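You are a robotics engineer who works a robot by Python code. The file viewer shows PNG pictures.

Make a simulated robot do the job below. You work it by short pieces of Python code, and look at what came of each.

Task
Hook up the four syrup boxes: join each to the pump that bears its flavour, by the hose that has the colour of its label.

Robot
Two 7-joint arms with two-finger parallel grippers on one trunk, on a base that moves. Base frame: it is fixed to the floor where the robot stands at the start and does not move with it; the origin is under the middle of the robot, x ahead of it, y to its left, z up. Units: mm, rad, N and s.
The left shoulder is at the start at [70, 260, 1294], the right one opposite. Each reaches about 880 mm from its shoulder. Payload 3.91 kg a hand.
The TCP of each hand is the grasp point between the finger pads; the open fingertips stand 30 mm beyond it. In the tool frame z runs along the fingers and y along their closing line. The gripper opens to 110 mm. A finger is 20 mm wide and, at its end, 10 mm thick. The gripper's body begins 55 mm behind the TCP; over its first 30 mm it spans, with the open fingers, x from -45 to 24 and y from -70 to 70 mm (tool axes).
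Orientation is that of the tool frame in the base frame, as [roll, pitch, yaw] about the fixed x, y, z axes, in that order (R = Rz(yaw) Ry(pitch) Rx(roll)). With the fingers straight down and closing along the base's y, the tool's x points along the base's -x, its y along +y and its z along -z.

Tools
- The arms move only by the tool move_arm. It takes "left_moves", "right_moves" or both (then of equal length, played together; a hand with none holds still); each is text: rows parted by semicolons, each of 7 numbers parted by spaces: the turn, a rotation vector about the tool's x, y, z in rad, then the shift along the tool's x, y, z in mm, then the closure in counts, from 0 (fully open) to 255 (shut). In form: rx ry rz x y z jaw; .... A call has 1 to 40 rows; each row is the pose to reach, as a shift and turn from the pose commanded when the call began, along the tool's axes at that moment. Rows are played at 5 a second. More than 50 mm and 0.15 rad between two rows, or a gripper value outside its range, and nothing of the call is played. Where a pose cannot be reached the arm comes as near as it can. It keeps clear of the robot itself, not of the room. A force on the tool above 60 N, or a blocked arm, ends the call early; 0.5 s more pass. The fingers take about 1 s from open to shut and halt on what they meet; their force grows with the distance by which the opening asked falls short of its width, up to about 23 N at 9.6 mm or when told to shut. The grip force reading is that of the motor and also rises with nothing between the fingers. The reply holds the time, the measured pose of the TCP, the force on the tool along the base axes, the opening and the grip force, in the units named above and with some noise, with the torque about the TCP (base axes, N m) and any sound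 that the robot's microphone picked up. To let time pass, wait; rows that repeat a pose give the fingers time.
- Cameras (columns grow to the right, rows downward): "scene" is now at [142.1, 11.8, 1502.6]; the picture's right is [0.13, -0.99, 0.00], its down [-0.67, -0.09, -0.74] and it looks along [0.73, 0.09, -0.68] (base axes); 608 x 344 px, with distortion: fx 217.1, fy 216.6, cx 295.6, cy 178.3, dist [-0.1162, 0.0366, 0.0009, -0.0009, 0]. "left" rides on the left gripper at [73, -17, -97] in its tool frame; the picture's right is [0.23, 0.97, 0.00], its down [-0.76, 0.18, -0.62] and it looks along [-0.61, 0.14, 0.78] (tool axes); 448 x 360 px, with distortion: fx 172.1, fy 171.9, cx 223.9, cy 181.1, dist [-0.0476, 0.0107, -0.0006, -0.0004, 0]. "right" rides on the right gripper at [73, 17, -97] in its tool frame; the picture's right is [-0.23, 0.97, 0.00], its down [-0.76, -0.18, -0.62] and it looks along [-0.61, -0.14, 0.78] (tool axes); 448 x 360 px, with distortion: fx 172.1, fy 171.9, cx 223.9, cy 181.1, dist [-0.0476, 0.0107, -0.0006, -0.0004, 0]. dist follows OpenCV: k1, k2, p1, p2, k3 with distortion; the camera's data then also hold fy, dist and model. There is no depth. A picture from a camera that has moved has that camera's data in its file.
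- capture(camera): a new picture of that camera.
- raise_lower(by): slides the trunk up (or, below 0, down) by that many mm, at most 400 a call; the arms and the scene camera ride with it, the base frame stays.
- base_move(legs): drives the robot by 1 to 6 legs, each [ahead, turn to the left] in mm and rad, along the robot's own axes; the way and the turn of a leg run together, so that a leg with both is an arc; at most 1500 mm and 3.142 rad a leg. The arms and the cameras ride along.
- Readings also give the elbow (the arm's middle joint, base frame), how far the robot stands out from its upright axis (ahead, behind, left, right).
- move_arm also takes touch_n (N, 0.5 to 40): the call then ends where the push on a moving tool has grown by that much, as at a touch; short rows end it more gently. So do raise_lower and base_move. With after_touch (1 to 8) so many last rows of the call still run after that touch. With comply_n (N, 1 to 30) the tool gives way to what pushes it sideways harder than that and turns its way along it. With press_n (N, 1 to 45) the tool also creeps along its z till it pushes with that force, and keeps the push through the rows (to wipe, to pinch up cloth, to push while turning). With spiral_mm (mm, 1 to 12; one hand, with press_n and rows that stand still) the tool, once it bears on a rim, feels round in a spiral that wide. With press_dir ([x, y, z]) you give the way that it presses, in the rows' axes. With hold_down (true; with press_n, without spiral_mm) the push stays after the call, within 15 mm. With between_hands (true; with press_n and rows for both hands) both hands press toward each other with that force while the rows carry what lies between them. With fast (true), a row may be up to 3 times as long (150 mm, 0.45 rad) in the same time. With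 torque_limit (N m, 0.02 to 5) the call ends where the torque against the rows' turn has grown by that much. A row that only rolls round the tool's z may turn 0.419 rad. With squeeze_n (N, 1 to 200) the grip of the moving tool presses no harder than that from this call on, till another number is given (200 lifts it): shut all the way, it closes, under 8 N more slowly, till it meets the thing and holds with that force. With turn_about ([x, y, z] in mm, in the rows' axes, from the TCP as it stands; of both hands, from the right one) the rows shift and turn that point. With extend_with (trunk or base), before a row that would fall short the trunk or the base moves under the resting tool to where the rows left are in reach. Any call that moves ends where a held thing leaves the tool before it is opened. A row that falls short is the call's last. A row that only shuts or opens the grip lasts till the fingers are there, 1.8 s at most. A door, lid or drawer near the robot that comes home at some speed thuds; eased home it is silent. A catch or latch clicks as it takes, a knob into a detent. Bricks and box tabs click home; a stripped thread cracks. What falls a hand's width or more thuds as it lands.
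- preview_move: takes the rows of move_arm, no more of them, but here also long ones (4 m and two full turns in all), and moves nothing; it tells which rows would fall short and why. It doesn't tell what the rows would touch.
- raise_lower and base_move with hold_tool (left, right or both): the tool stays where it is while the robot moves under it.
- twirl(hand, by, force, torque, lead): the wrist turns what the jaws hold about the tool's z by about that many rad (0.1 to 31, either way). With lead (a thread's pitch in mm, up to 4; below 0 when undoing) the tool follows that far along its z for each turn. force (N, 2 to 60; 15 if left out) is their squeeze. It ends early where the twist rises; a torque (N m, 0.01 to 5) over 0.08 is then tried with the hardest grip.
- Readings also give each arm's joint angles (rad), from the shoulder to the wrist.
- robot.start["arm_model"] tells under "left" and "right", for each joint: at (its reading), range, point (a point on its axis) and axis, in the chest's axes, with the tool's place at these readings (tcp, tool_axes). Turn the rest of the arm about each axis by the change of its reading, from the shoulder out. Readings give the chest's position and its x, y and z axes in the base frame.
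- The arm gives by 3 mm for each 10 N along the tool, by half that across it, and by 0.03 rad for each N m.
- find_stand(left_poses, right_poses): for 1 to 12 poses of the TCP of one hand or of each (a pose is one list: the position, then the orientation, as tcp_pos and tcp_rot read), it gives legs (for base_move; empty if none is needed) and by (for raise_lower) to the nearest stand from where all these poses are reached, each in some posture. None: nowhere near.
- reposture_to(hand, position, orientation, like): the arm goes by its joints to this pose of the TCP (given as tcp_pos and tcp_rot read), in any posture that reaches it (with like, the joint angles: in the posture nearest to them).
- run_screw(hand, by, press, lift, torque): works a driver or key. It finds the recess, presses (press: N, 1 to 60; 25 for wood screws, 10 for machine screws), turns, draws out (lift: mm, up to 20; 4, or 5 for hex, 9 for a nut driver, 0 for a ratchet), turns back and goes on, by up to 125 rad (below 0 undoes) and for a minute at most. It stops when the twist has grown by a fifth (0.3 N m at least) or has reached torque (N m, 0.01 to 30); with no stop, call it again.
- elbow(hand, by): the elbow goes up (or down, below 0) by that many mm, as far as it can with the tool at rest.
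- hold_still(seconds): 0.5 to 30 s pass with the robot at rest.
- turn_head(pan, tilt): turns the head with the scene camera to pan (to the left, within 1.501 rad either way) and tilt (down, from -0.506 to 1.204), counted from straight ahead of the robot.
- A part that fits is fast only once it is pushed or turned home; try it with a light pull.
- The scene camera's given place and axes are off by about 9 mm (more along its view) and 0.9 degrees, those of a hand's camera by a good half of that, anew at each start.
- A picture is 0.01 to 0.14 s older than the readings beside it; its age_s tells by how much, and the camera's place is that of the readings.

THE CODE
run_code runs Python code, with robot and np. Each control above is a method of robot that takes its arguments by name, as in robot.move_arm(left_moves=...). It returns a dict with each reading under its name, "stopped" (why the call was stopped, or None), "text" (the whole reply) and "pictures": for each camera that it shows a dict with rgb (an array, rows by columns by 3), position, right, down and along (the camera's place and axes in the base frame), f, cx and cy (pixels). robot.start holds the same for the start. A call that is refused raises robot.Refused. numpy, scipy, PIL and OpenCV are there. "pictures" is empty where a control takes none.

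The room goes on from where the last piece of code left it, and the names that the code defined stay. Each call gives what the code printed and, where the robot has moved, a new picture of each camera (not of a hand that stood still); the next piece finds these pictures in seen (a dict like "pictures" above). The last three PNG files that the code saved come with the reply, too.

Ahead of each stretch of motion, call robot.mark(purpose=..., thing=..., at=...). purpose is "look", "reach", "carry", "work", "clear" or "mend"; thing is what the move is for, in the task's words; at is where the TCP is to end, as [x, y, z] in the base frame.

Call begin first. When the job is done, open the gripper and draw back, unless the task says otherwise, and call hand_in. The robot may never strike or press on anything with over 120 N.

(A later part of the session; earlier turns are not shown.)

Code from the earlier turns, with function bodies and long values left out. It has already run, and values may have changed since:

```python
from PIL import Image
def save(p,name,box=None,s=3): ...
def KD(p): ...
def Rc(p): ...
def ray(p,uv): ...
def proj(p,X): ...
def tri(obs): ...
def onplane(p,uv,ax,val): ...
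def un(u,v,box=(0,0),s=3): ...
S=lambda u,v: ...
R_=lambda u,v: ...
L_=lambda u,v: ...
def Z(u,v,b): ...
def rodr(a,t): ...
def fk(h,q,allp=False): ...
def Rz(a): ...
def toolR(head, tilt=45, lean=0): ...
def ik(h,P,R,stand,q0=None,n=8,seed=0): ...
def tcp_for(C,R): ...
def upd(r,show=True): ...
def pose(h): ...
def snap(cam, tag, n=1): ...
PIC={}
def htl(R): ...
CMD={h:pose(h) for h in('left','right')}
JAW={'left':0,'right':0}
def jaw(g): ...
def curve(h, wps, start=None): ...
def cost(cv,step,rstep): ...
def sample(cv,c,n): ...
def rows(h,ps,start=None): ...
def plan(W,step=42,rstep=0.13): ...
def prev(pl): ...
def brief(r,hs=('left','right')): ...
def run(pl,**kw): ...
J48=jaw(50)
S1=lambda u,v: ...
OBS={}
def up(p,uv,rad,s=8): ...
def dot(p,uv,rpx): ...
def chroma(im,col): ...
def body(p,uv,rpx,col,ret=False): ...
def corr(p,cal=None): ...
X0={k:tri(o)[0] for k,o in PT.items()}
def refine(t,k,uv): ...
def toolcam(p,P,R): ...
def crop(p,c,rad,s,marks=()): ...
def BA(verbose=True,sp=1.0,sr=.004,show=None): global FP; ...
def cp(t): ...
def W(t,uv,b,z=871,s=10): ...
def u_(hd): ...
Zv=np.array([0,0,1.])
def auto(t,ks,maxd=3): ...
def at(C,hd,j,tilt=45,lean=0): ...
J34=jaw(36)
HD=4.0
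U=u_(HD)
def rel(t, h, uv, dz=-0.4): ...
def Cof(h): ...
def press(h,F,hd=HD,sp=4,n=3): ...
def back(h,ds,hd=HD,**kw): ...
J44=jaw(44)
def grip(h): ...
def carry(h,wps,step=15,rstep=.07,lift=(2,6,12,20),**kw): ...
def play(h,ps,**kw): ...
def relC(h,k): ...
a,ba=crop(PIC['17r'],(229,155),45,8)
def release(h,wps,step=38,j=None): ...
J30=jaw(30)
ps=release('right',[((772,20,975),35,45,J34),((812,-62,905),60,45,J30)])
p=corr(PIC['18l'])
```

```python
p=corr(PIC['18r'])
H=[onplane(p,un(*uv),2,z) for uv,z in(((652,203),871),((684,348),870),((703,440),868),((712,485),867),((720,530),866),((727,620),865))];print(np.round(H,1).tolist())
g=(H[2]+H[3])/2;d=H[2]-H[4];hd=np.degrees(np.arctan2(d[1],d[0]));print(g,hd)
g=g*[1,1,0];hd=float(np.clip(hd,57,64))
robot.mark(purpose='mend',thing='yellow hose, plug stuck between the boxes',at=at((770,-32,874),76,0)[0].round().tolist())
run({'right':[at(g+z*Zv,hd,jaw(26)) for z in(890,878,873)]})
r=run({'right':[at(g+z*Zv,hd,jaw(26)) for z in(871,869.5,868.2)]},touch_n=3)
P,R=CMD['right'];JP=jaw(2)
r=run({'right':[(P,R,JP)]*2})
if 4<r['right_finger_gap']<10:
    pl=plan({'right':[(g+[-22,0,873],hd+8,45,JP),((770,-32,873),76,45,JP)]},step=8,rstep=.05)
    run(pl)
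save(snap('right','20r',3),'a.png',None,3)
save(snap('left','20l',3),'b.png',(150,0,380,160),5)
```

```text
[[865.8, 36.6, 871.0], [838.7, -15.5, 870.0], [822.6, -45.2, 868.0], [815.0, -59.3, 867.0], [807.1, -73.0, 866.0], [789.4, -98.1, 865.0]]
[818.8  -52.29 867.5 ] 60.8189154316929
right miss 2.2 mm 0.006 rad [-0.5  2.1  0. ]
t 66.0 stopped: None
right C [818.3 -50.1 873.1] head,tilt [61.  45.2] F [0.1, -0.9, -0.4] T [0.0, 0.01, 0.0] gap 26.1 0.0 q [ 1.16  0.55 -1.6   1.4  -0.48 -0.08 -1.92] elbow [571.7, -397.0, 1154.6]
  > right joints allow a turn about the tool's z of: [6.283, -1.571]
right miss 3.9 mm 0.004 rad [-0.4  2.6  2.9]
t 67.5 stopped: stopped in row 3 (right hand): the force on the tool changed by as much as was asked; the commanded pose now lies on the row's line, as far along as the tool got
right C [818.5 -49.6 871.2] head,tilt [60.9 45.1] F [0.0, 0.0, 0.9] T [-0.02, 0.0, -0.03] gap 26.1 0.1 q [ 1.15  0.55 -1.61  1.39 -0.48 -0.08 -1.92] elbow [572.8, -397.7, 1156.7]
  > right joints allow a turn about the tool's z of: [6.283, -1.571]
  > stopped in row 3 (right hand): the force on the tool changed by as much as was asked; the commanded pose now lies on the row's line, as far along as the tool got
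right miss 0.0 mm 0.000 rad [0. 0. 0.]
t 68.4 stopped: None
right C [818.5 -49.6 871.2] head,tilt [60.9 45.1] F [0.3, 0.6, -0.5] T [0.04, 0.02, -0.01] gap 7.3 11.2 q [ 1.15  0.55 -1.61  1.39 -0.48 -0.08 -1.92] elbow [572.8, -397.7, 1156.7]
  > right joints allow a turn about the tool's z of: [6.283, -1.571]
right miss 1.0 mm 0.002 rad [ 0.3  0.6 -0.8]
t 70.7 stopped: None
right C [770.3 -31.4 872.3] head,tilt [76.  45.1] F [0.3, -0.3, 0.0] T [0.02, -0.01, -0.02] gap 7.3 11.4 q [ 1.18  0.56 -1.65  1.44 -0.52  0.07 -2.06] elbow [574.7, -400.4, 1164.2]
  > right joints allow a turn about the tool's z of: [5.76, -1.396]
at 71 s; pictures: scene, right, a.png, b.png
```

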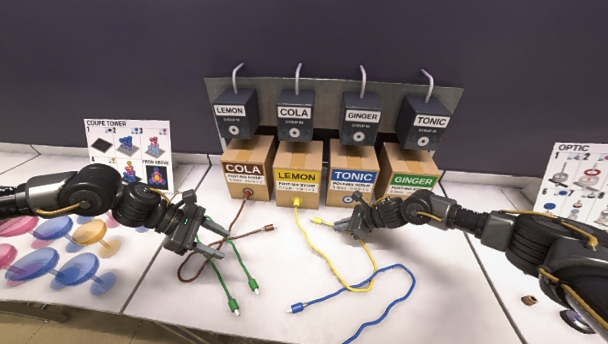

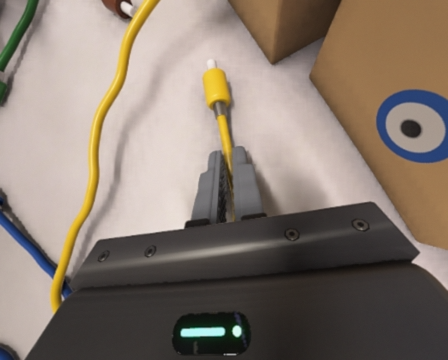

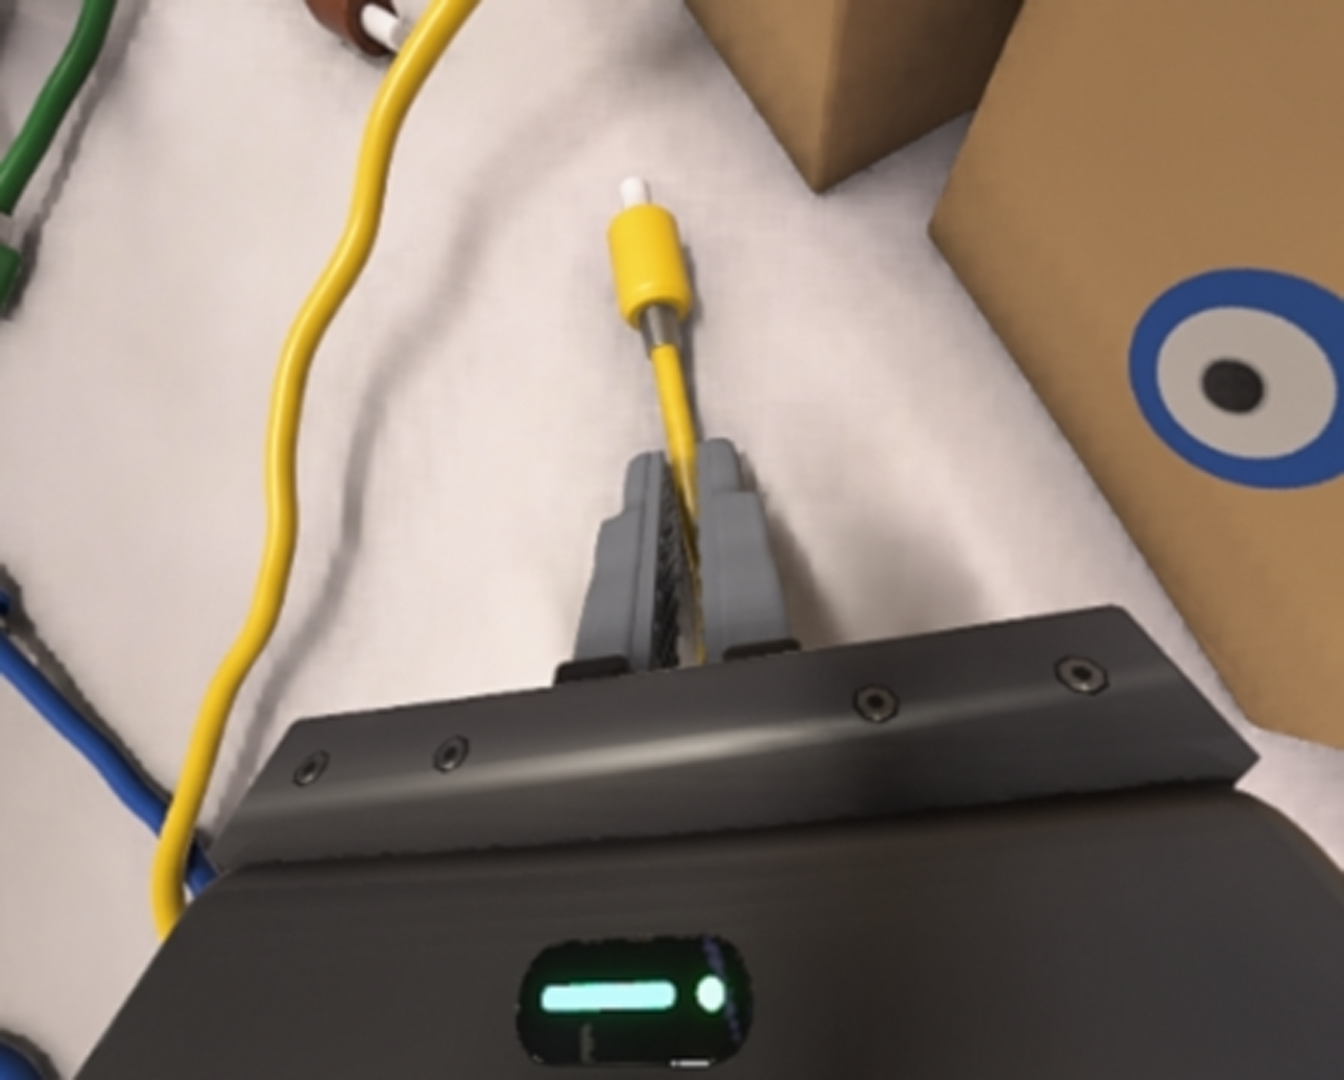

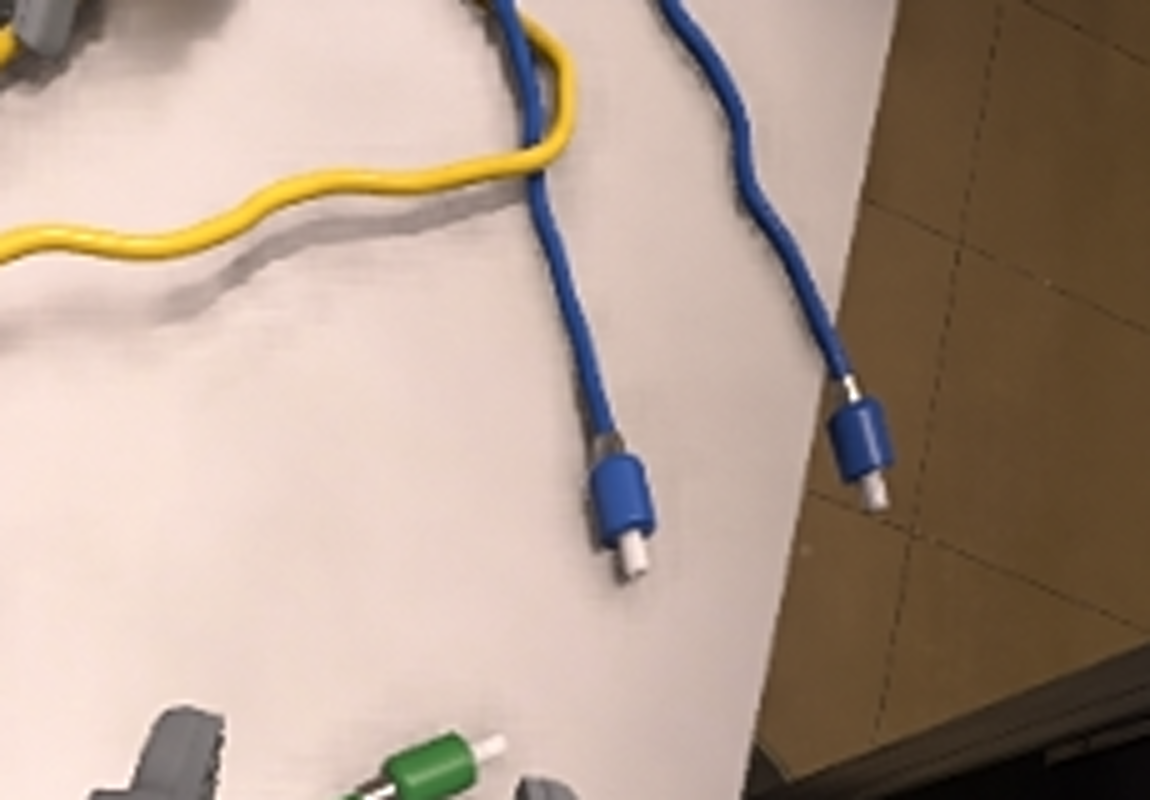

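```python
p=corr(PIC['20r'])
T=onplane(p,un(632,179),2,870.7);F=onplane(p,un(662,346),2,870.7);d=T-F;print(T,F,np.degrees(np.arctan2(d[1],d[0])))
cen=(T+F)/2;sh=np.array([774,68,0])-cen*[1,1,0];print('shift',sh)
C=Cof('right')+sh
robot.mark(purpose='mend',thing='yellow hose plug',at=at(C,77,0)[0].round().tolist())
pl=plan({'right':[(C,77,45,JP)]},step=10,rstep=.05)
P,R,_=pl['right'][-1]
run({'right':pl['right']+[(P,R,J30)]*2})
ps=plan({'right':[(C+[-10,-22,45],78,45,J34),((590,-75,975),98,45,J44),((408,-42,925),120,45,J48)]},step=40)['right']
prev({'right':ps})
robot.mark(purpose='reach',thing='blue hose plug',at=ps[-1][0].round().tolist())
r=play('right',ps)
save(snap('right','21r',3),'a.png',None,3)
save(snap('left','21l',3),'b.png',(150,0,380,160),5)
```

```text
[792.6   61.39 870.7 ] [779.81   6.9  870.7 ] 76.79119727951371
shift [-12.21  33.85   0.  ]
right miss 1.2 mm 0.002 rad [ 0.9  0.5 -0.7]
t 72.6 stopped: None
right C [758.7   2.4 872.4] head,tilt [77.1 45.1] F [1.3, 0.4, 0.5] T [0.05, 0.0, -0.03] gap 30.3 0.1 q [ 1.18  0.5  -1.65  1.45 -0.53  0.02 -2.04] elbow [582.3, -381.9, 1157.4]
  > right joints allow a turn about the tool's z of: [5.76, -1.396]
12 rows; every row is in reach
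right miss 1.4 mm 0.002 rad [-0.6  0.2 -1.3]
t 75.5 stopped: None
right C [407.4 -41.8 923.7] head,tilt [119.9  45. ] F [0.3, -0.3, 0.0] T [-0.01, -0.03, 0.02] gap 49.6 0.0 q [ 1.14  0.7  -1.77  2.37 -0.73 -0.18 -2.21] elbow [547.2, -449.9, 1161.1]
  > right joints allow a turn about the tool's z of: [5.236, -0.698]
at 76 s; pictures: scene, right, a.png, b.png
```

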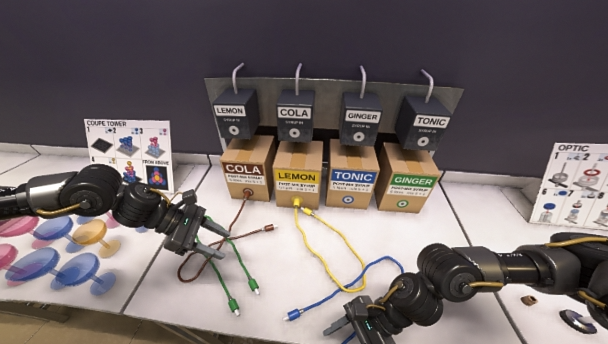

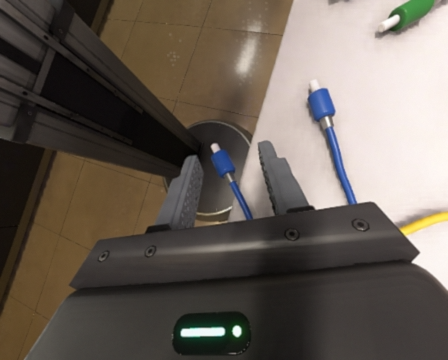

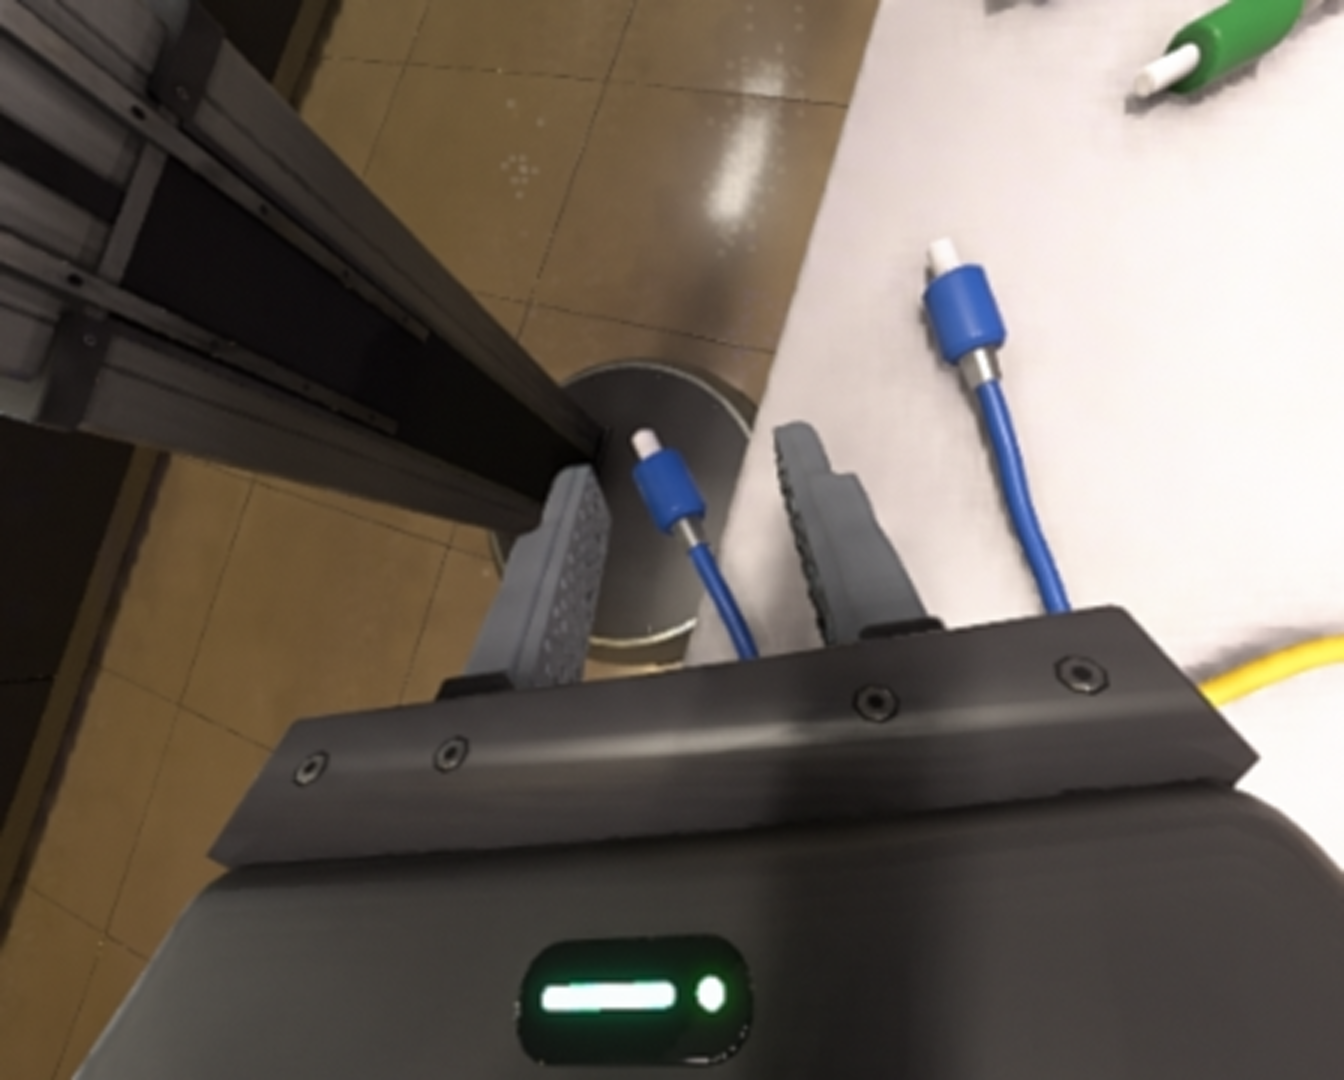

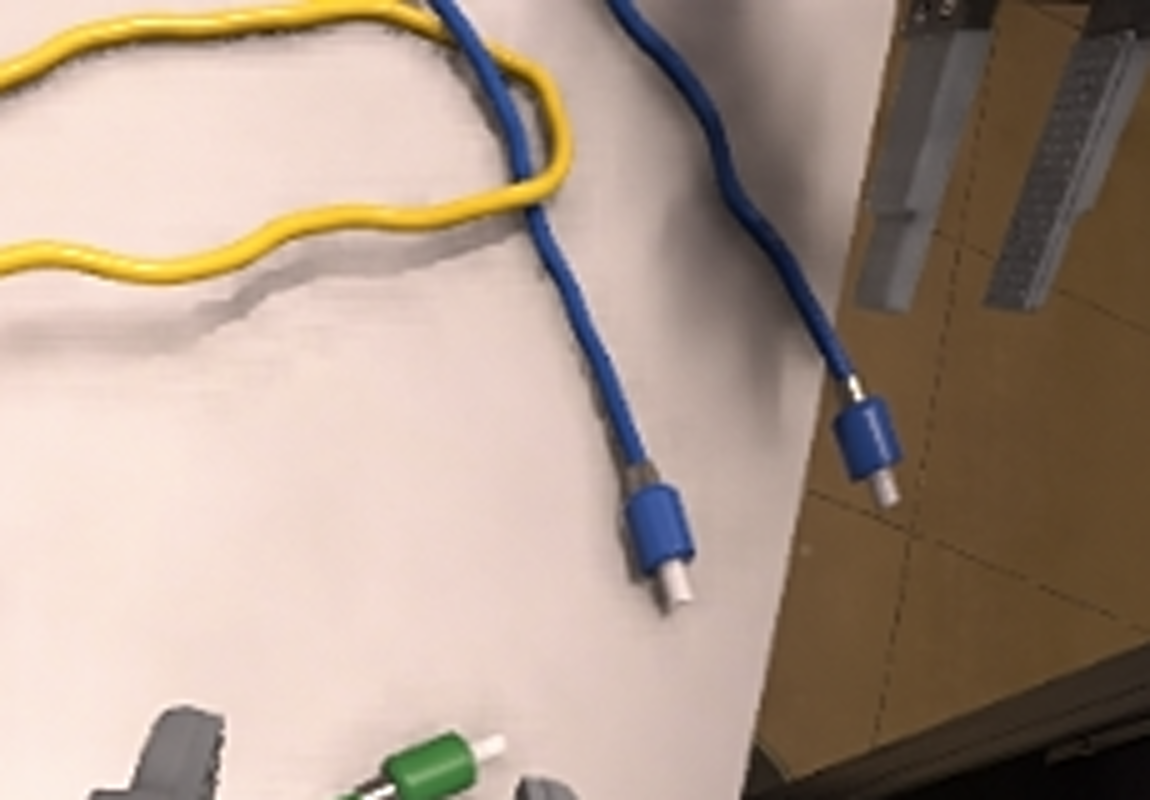

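```python
pr=corr(PIC['21r']);pl_=corr(PIC['21l'])
a,ba=crop(PIC['21r'],(223,163),28,12);b,bb=crop(PIC['21l'],(323,87),28,12);Image.fromarray(np.hstack([a,b])).save('a.png');print(ba,bb)
Lb=lambda u,v:un(u,v,(150,0),5)
c=tri([(pr,body(pr,un(669,490),8.5,'B')),(pl_,body(pl_,Lb(868,438),5.5,'B'))]);print(c)
t_=tri([(pr,un(644,433)),(pl_,Lb(889,499))]);f_=tri([(pr,un(698,546)),(pl_,Lb(851,377))]);print(t_,f_)
d=t_[0]-f_[0];print(np.linalg.norm(d),np.degrees(np.arctan2(d[1],d[0])),np.degrees(np.arcsin(d[2]/np.linalg.norm(d))))
print('Bf check',tri([(pr,body(pr,un(964,313),9,'B')),(pl_,body(pl_,Lb(659,528),6,'B'))]))
print('edge',[onplane(pr,un(*uv),2,860.6) for uv in((880,0),(755,425),(688,655))])
```

```text
(195, 135) (295, 59)
(array([385.9 , -33.98, 858.89]), [array([0.9, 0.6]), array([0.6, 0.2])])
(array([366.18, -14.48, 854.12]), [array([0.4, 0.3]), array([0.3, 0.1])]) (array([405.43, -52.05, 865.11]), [array([-0.2, -0.2]), array([-0.1, -0.1])])
55.43277484768233 136.2538582904634 -11.434784704693174
Bf check (array([469.84,  60.14, 871.62]), [array([1.3, 0.9]), array([0.7, 0.5])])
edge [array([396.92, 197.59, 860.6 ]), array([409.55,   0.93, 860.6 ]), array([416.26, -92.89, 860.6 ])]
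at 76 s; pictures: a.png
```

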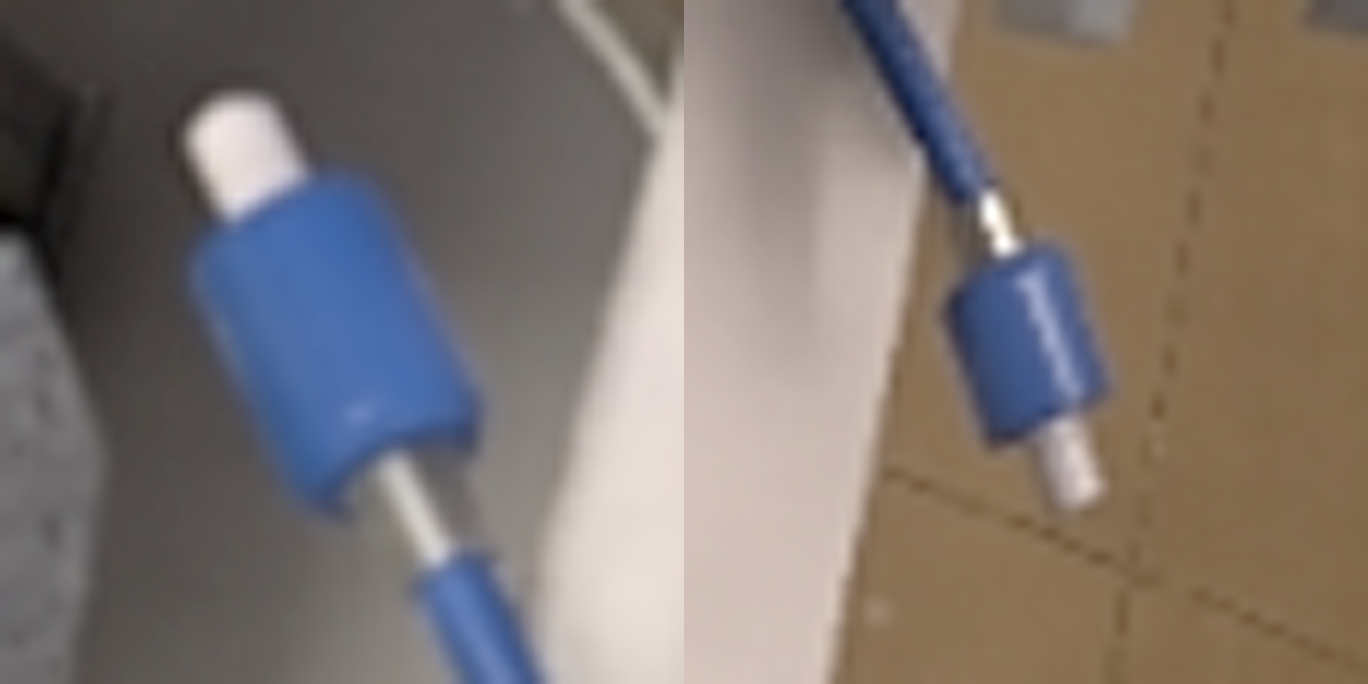

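```python
hd=136;n_=u_(hd-90);axb=np.cos(np.radians(11))*u_(hd)-np.sin(np.radians(11))*Zv
gB=np.array([385.8,-33.6,858.7])+1.5*axb-2.5*n_
robot.mark(purpose='reach',thing='blue hose plug',at=at(gB,hd,0,34)[0].round().tolist())
pl=plan({'right':[(gB+20*Zv-5*u_(hd),hd,34,J34)]},step=25,rstep=.11);prev(pl);run(pl)
r=run({'right':[at(gB+z*Zv-z/4*u_(hd),hd,jaw(33),34) for z in(12,6,2,0)]},touch_n=3)
snap('right','22r',3);snap('left','22l',3)
a,ba=crop(PIC['22r'],(229,160),45,8);b,bb=crop(PIC['22l'],(323,80),30,12);Image.fromarray(np.hstack([a,b[:728]])).save('a.png');print(ba,bb)
```

```text
5 rows; every row is in reach
right miss 1.1 mm 0.003 rad [ 0.9  0.1 -0.6]
t 77.5 stopped: None
right C [387.5 -37.8 877.8] head,tilt [136.  34.] F [0.2, 0.2, -0.2] T [-0.04, 0.0, -0.02] gap 35.1 0.0 q [ 1.18  0.47 -1.85  2.28 -0.92 -0.23 -2.26] elbow [586.6, -367.0, 1151.3]
  > right joints allow a turn about the tool's z of: [5.236, -0.698]
right miss 1.4 mm 0.003 rad [ 0.2 -0.6 -1.2]
t 79.0 stopped: None
right C [383.2 -35.  857.2] head,tilt [136.  34.] F [-0.9, -0.8, 1.3] T [0.04, 0.0, -0.03] gap 33.3 0.0 q [ 1.13  0.46 -1.86  2.23 -0.9  -0.26 -2.31] elbow [577.8, -365.2, 1134.8]
  > right joints allow a turn about the tool's z of: [5.236, -0.698]
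(184, 115) (293, 50)
at 79 s; pictures: scene, right, a.png
```

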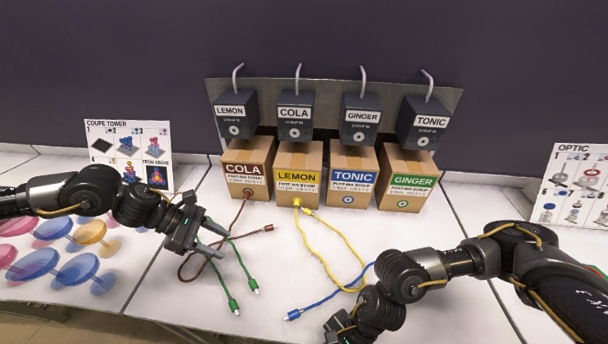

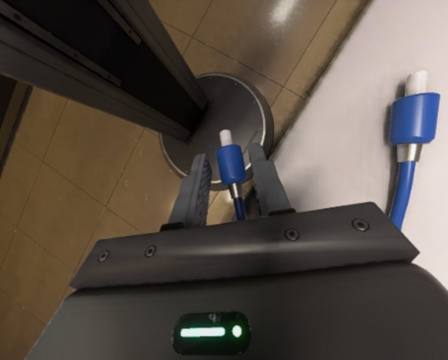

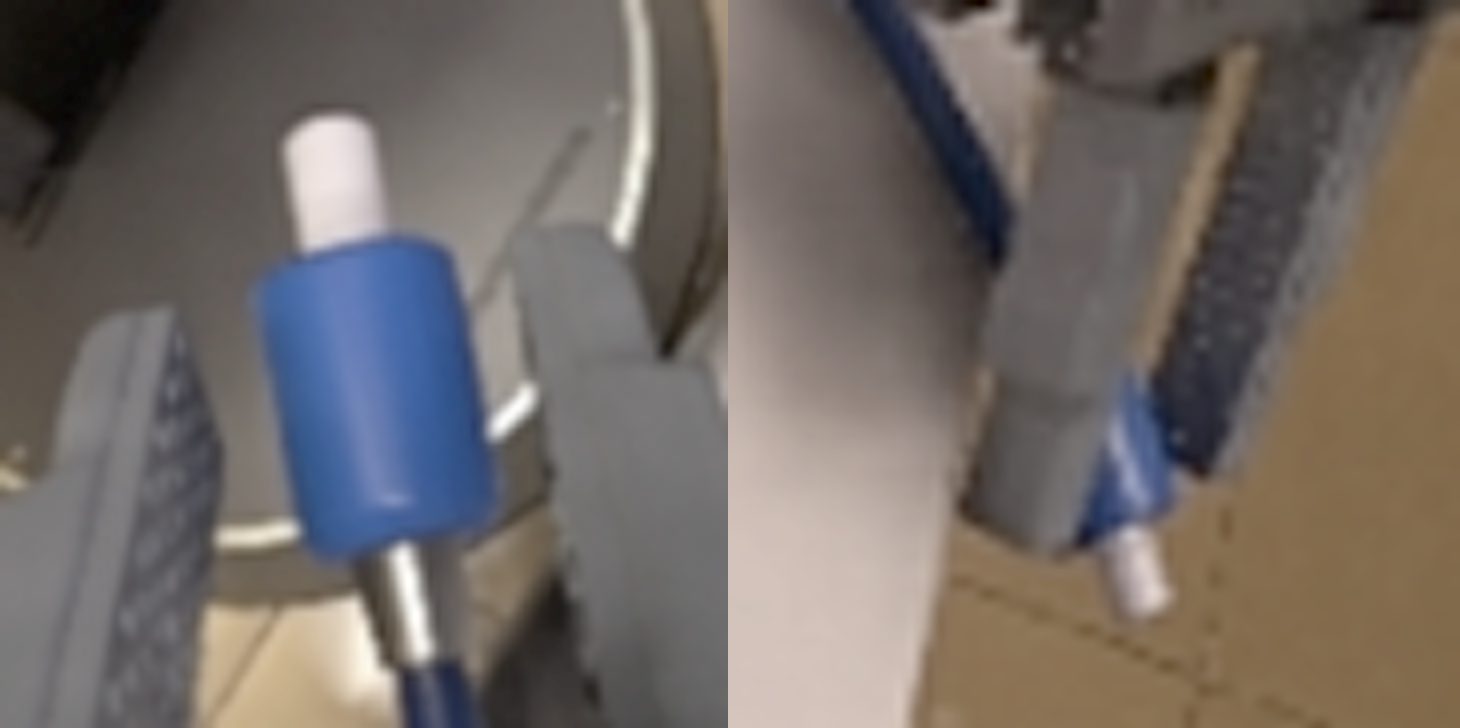

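```python
if grip('right'):
    snap('right','23r',2)
    pre=X0['bT']-56*U+1.3*Zv
    ps=carry('right',[((420,-62,915),128,42,255),((520,-125,955),100,45,255),((640,-135,960),55,45,255),((750,-85,930),14,45,255),(pre,HD,45,255)],step=17,rstep=.08)
    print(len(ps));prev({'right':ps[:40]})
    robot.mark(purpose='carry',thing='blue hose to TONIC box',at=ps[-1][0].round().tolist())
    r=play('right',ps);snap('right','24r',3)
    a,ba=crop(PIC['23r'],(229,130),75,5);b,bb=crop(PIC['24r'],(229,130),75,5);print(ba,bb)
    Image.fromarray(np.hstack([a,b])).save('a.png')
    save(snap('left','24l',3),'b.png',None,3)
```

```text
right miss 1.5 mm 0.003 rad [ 0.2 -0.4 -1.4]
t 79.9 stopped: None
right C [383.2 -34.8 857. ] head,tilt [135.9  34.1] F [0.5, 0.1, 0.5] T [0.02, -0.01, -0.01] gap 19.5 23.2 q [ 1.13  0.46 -1.86  2.23 -0.9  -0.25 -2.31] elbow [577.8, -365.2, 1134.8]
  > right joints allow a turn about the tool's z of: [5.236, -0.698]
40
40 rows; every row is in reach
right miss 1.0 mm 0.002 rad [-0.4 -0.5  0.8]
t 88.4 stopped: None
right C [812.3 -72.  910.6] head,tilt [ 4. 45.] F [-1.4, 0.5, 0.1] T [-0.04, 0.0, 0.04] gap 19.3 22.6 q [ 1.24  0.38 -1.64  1.66 -0.96 -1.04 -0.61] elbow [603.4, -337.5, 1173.8]
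  > right joints allow a turn about the tool's z of: [6.109, -2.967]
(154, 55) (154, 55)
at 90 s; pictures: scene, right, a.png, b.png
```

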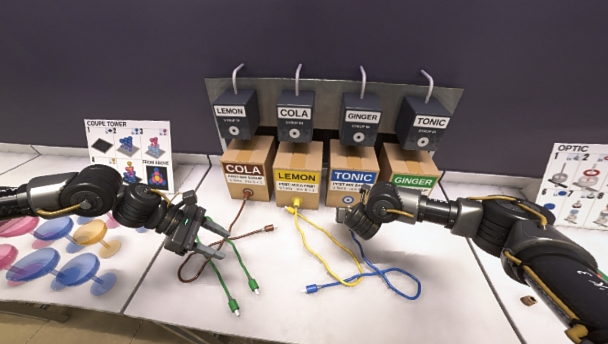

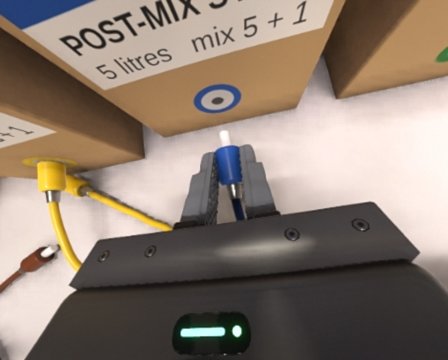

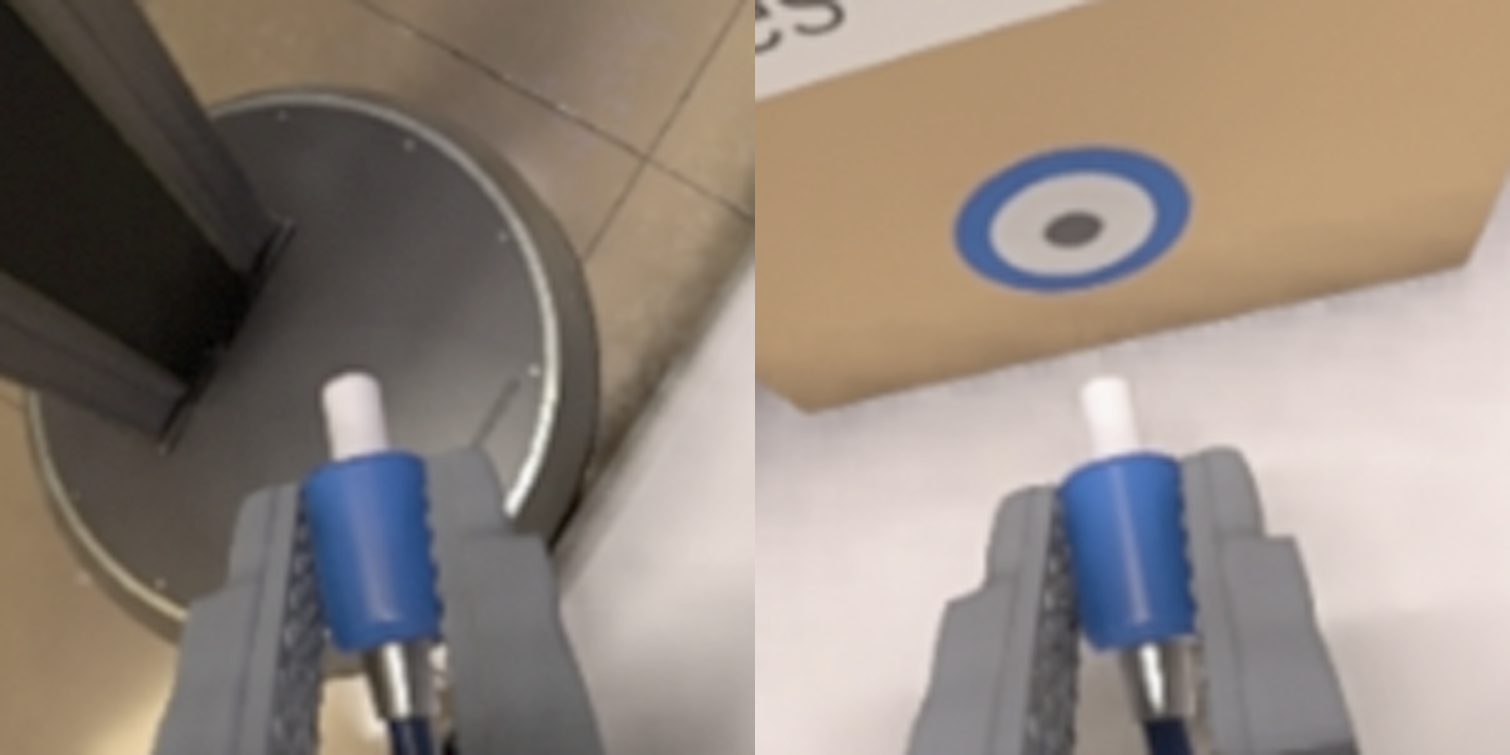

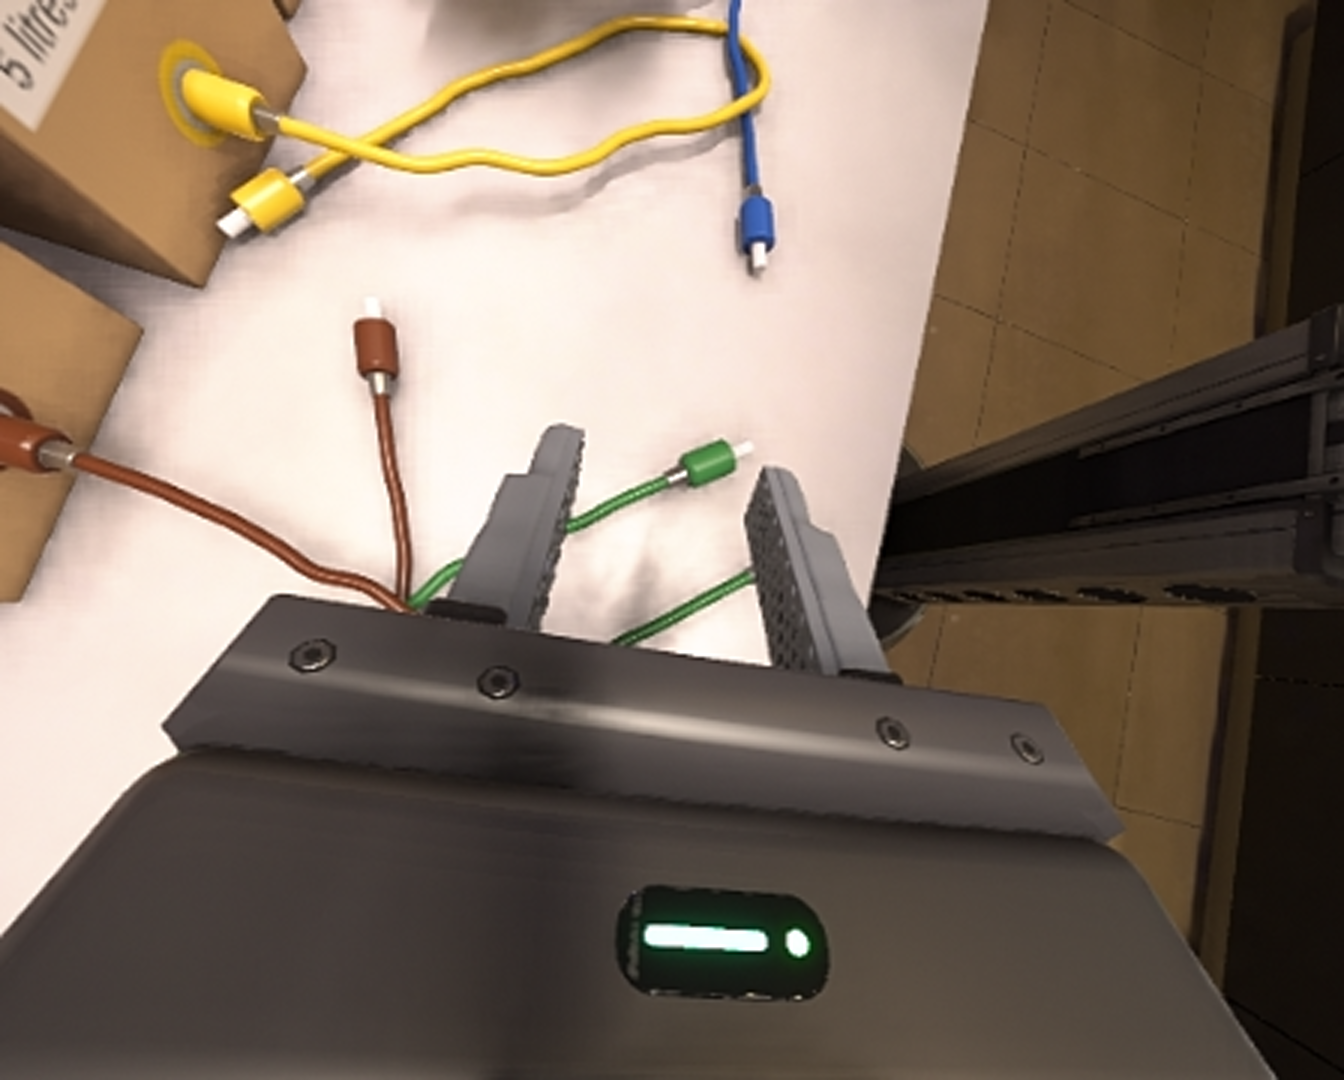

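```python
def sock(t,k,h):
    p=corr(PIC[t]);uv=proj(p,X0[k]);r=refine(t,k,uv);r=refine(t,k,r);OBS[(t,k)]=r
    o,d=ray(p,r);X=o+d*((X0[k]-o)@U)/(d@U);e=Rz(np.radians(-HD))@(X-X0[k]);print(k,'pixel diff',r-uv,'on face: left, up',e[1:]);return X
def insert(h,k,S_,F=23,tipd=28):
    run({h:[at(S_-d*U,HD,255) for d in(tipd+19,tipd+10,tipd+3)]})
    r=press(h,F);relC(h,k);return r
def pull(h,r,target=5):
    f=np.dot(r[h+'_force'],U);d=(target-f)/1.85
    robot.mark(purpose='work',thing='light pull on the plug',at=(pose(h)[0]-d*U).round().tolist())
    return back(h,[d*.55,d,d,d])
X=sock('24r','bT','right')
print('tip',rel('24r','right',un(1104-755,377,bb,5)))
e=Rz(np.radians(-HD))@(X-X0['bT'])
if abs(e[1])<2.5:
    S_=X0['bT']+u_(HD+90)*(e[1]*.7-0.7)+1.0*Zv
    robot.mark(purpose='work',thing='blue hose plug into TONIC box',at=at(S_-11*U,HD,0)[0].round().tolist())
    r=insert('right','bT',S_)
    if 'snap' in r['text']: r=pull('right',r);relC('right','bT')
    snap('right','25r',2)
    a,ba=crop(PIC['25r'],(229,155),45,8);Image.fromarray(a).save('a.png')
    save(snap('left','25l',3),'b.png',(0,0,300,150),5)
```

```text
bT pixel diff [-0.17  1.08] on face: left, up [ 0.48 -1.49]
tip [27.8  -0.02 -0.4 ]
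right miss 2.1 mm 0.003 rad [ 1.7 -1.2  0.4]
t 91.5 stopped: None
right C [839.3 -71.3 909.9] head,tilt [ 4. 45.] F [-0.8, -0.9, -1.0] T [-0.01, -0.03, 0.05] gap 19.3 23.6 q [ 1.26  0.37 -1.66  1.56 -0.86 -0.97 -0.71] elbow [608.1, -333.3, 1182.0]
  > right joints allow a turn about the tool's z of: [5.585, -2.967]
right miss 21.4 mm 0.051 rad [21.2  2.5  1.6]
t 97.8 stopped: stopped in row 3 (right hand): it sank and bears again, or is held from two sides; the commanded pose is now the measured one
right C [857.9 -67.8 910.3] head,tilt [ 3.8 42.1] F [-3.6, -0.6, 2.1] T [-0.06, -0.01, -0.05] gap 19.2 22.9 q [ 1.28  0.34 -1.63  1.45 -0.89 -0.87 -0.75] elbow [609.9, -320.0, 1190.4]
  > right joints allow a turn about the tool's z of: [5.585, -2.793]
  > the right tool went since the first touch: [16.7, 2.9, 3.4]
  > heard: snap
  > stopped in row 3 (right hand): it sank and bears again, or is held from two sides; the commanded pose is now the measured one
C from socket [-10.61   0.53   1.69]
right miss 4.5 mm 0.006 rad [ 4.5  0.2 -0.3]
t 98.6 stopped: None
right C [857.8 -67.8 910.1] head,tilt [ 3.8 42.5] F [5.1, 0.6, 3.0] T [0.06, -0.22, 0.08] gap 19.2 22.5 q [ 1.28  0.34 -1.63  1.47 -0.88 -0.88 -0.75] elbow [608.8, -320.6, 1189.1]
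  > right joints allow a turn about the tool's z of: [5.76, -2.967]
pull 5.1
C from socket [-10.7    0.49   1.49]
at 99 s; pictures: scene, right, a.png, b.png
```

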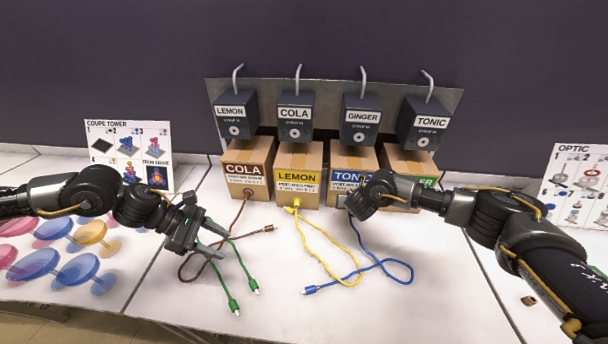

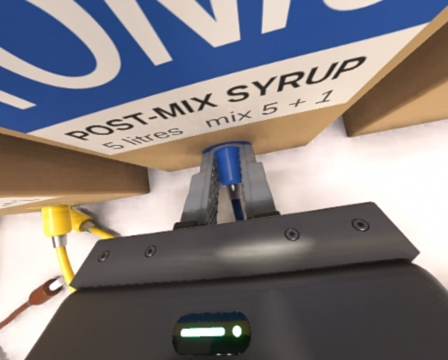

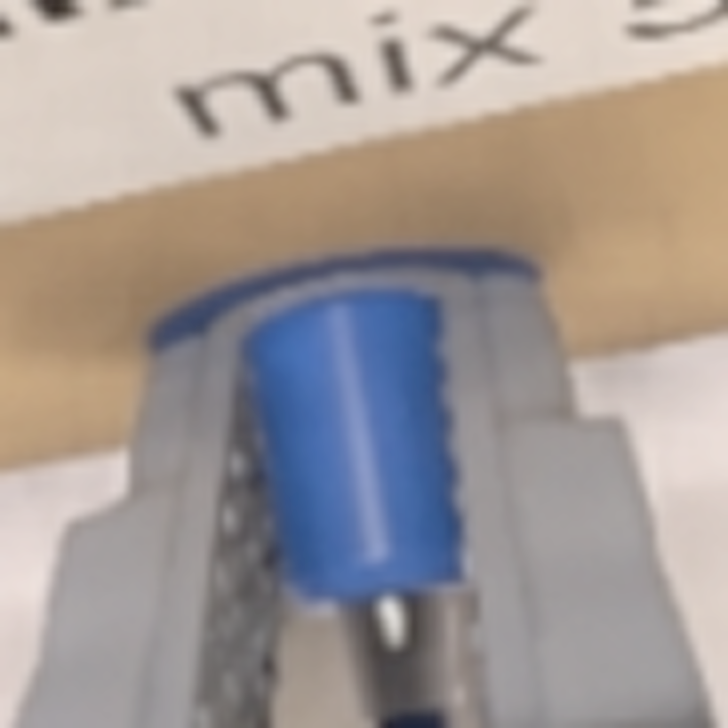

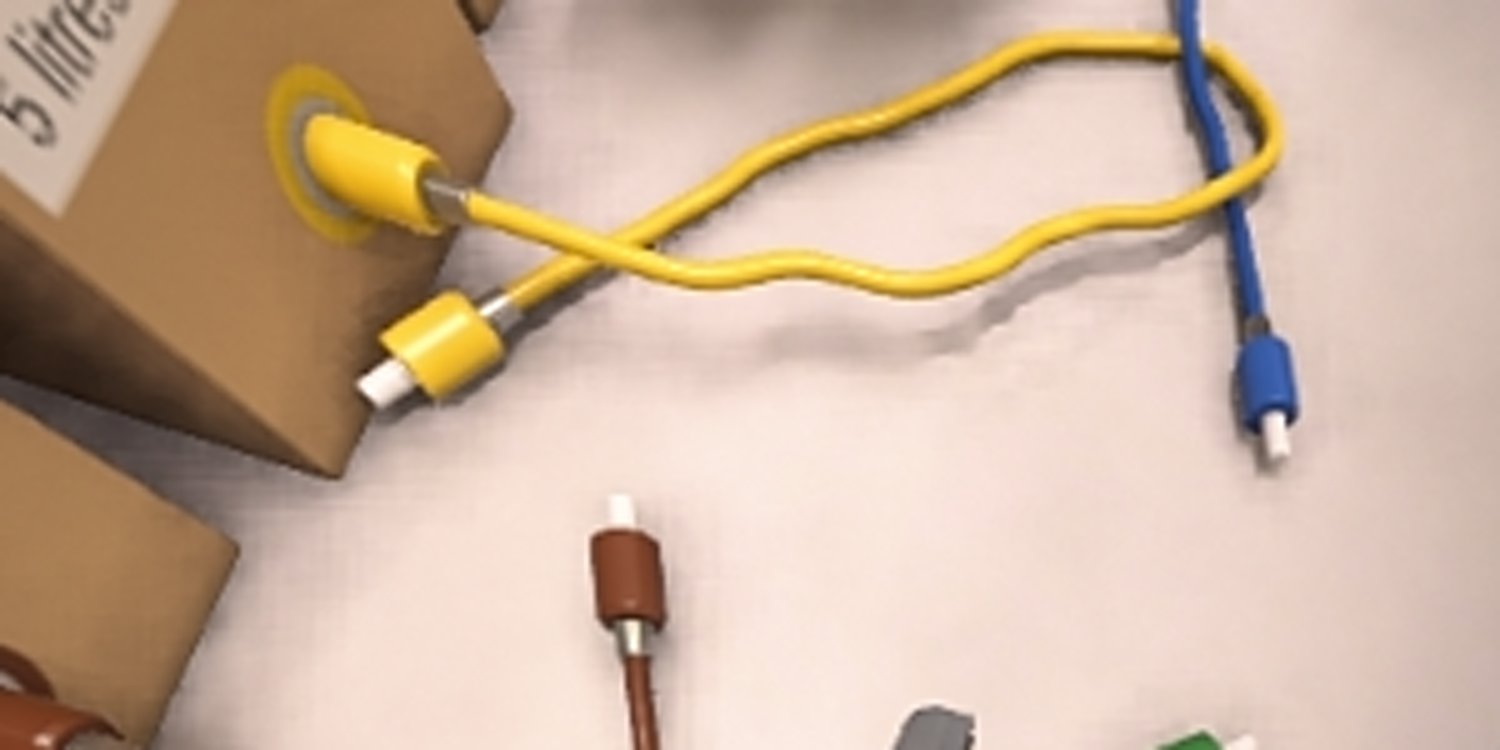

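```python
p=corr(PIC['25l'])
print('Yf',[onplane(p,un(*uv,(0,0),5),2,z).round().tolist() for uv,z in(((368,392),871),((512,300),870),((650,228),866),((760,160),865),((880,118),865),((1040,45),865),((1170,45),865),((1275,130),868))])
print('Yn',[tri([(p,un(*uv,(0,0),5))]+[]) if 0 else onplane(p,un(*uv,(0,0),5),2,z).round().tolist() for uv,z in(((470,203),908),((700,275),903),((920,285),893),((1100,218),882),((1225,185),873))])
print('Bf',[onplane(p,un(*uv,(0,0),5),2,871).round().tolist() for uv in((1277,455),(1256,320))])
g=onplane(p,un(720,183,(0,0),5),2,865);d=onplane(p,un(650,228,(0,0),5),2,865)-onplane(p,un(790,145,(0,0),5),2,865);hd=np.degrees(np.arctan2(d[1],d[0]));print(g,hd)
g=g*[1,1,0]
ps=release('right',[((775,-30,965),22,45,J34),(g+915*Zv-8*u_(hd),hd,45,J30)])
prev({'right':ps})
robot.mark(purpose='mend',thing='yellow hose, plug under its twin',at=ps[-1][0].round().tolist())
r=play('right',ps)
save(snap('right','26r',3),'a.png',None,3)
```

```text
Yf [[826.0, 167.0, 871.0], [800.0, 116.0, 870.0], [774.0, 67.0, 866.0], [751.0, 22.0, 865.0], [719.0, -17.0, 865.0], [676.0, -81.0, 865.0], [629.0, -109.0, 865.0], [575.0, -89.0, 868.0]]
Yn [[794.0, 114.0, 908.0], [728.0, 103.0, 903.0], [668.0, 67.0, 893.0], [624.0, 1.0, 882.0], [586.0, -47.0, 873.0]]
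Bf [[530.0, 55.0, 871.0], [555.0, 3.0, 871.0]]
[760.18  37.6  865.  ] 61.376915661922425
13 rows; every row is in reach
right miss 2.8 mm 0.008 rad [-1.8 -2.2  0.1]
t 103.1 stopped: None
right C [754.4  28.5 915.1] head,tilt [61.6 45. ] F [0.5, -1.2, -0.4] T [0.01, 0.0, -0.03] gap 30.8 0.1 q [ 1.22  0.48 -1.65  1.66 -0.52 -0.33 -1.7 ] elbow [586.1, -372.6, 1173.0]
  > right joints allow a turn about the tool's z of: [5.411, -1.745]
at 103 s; pictures: scene, right, a.png
```

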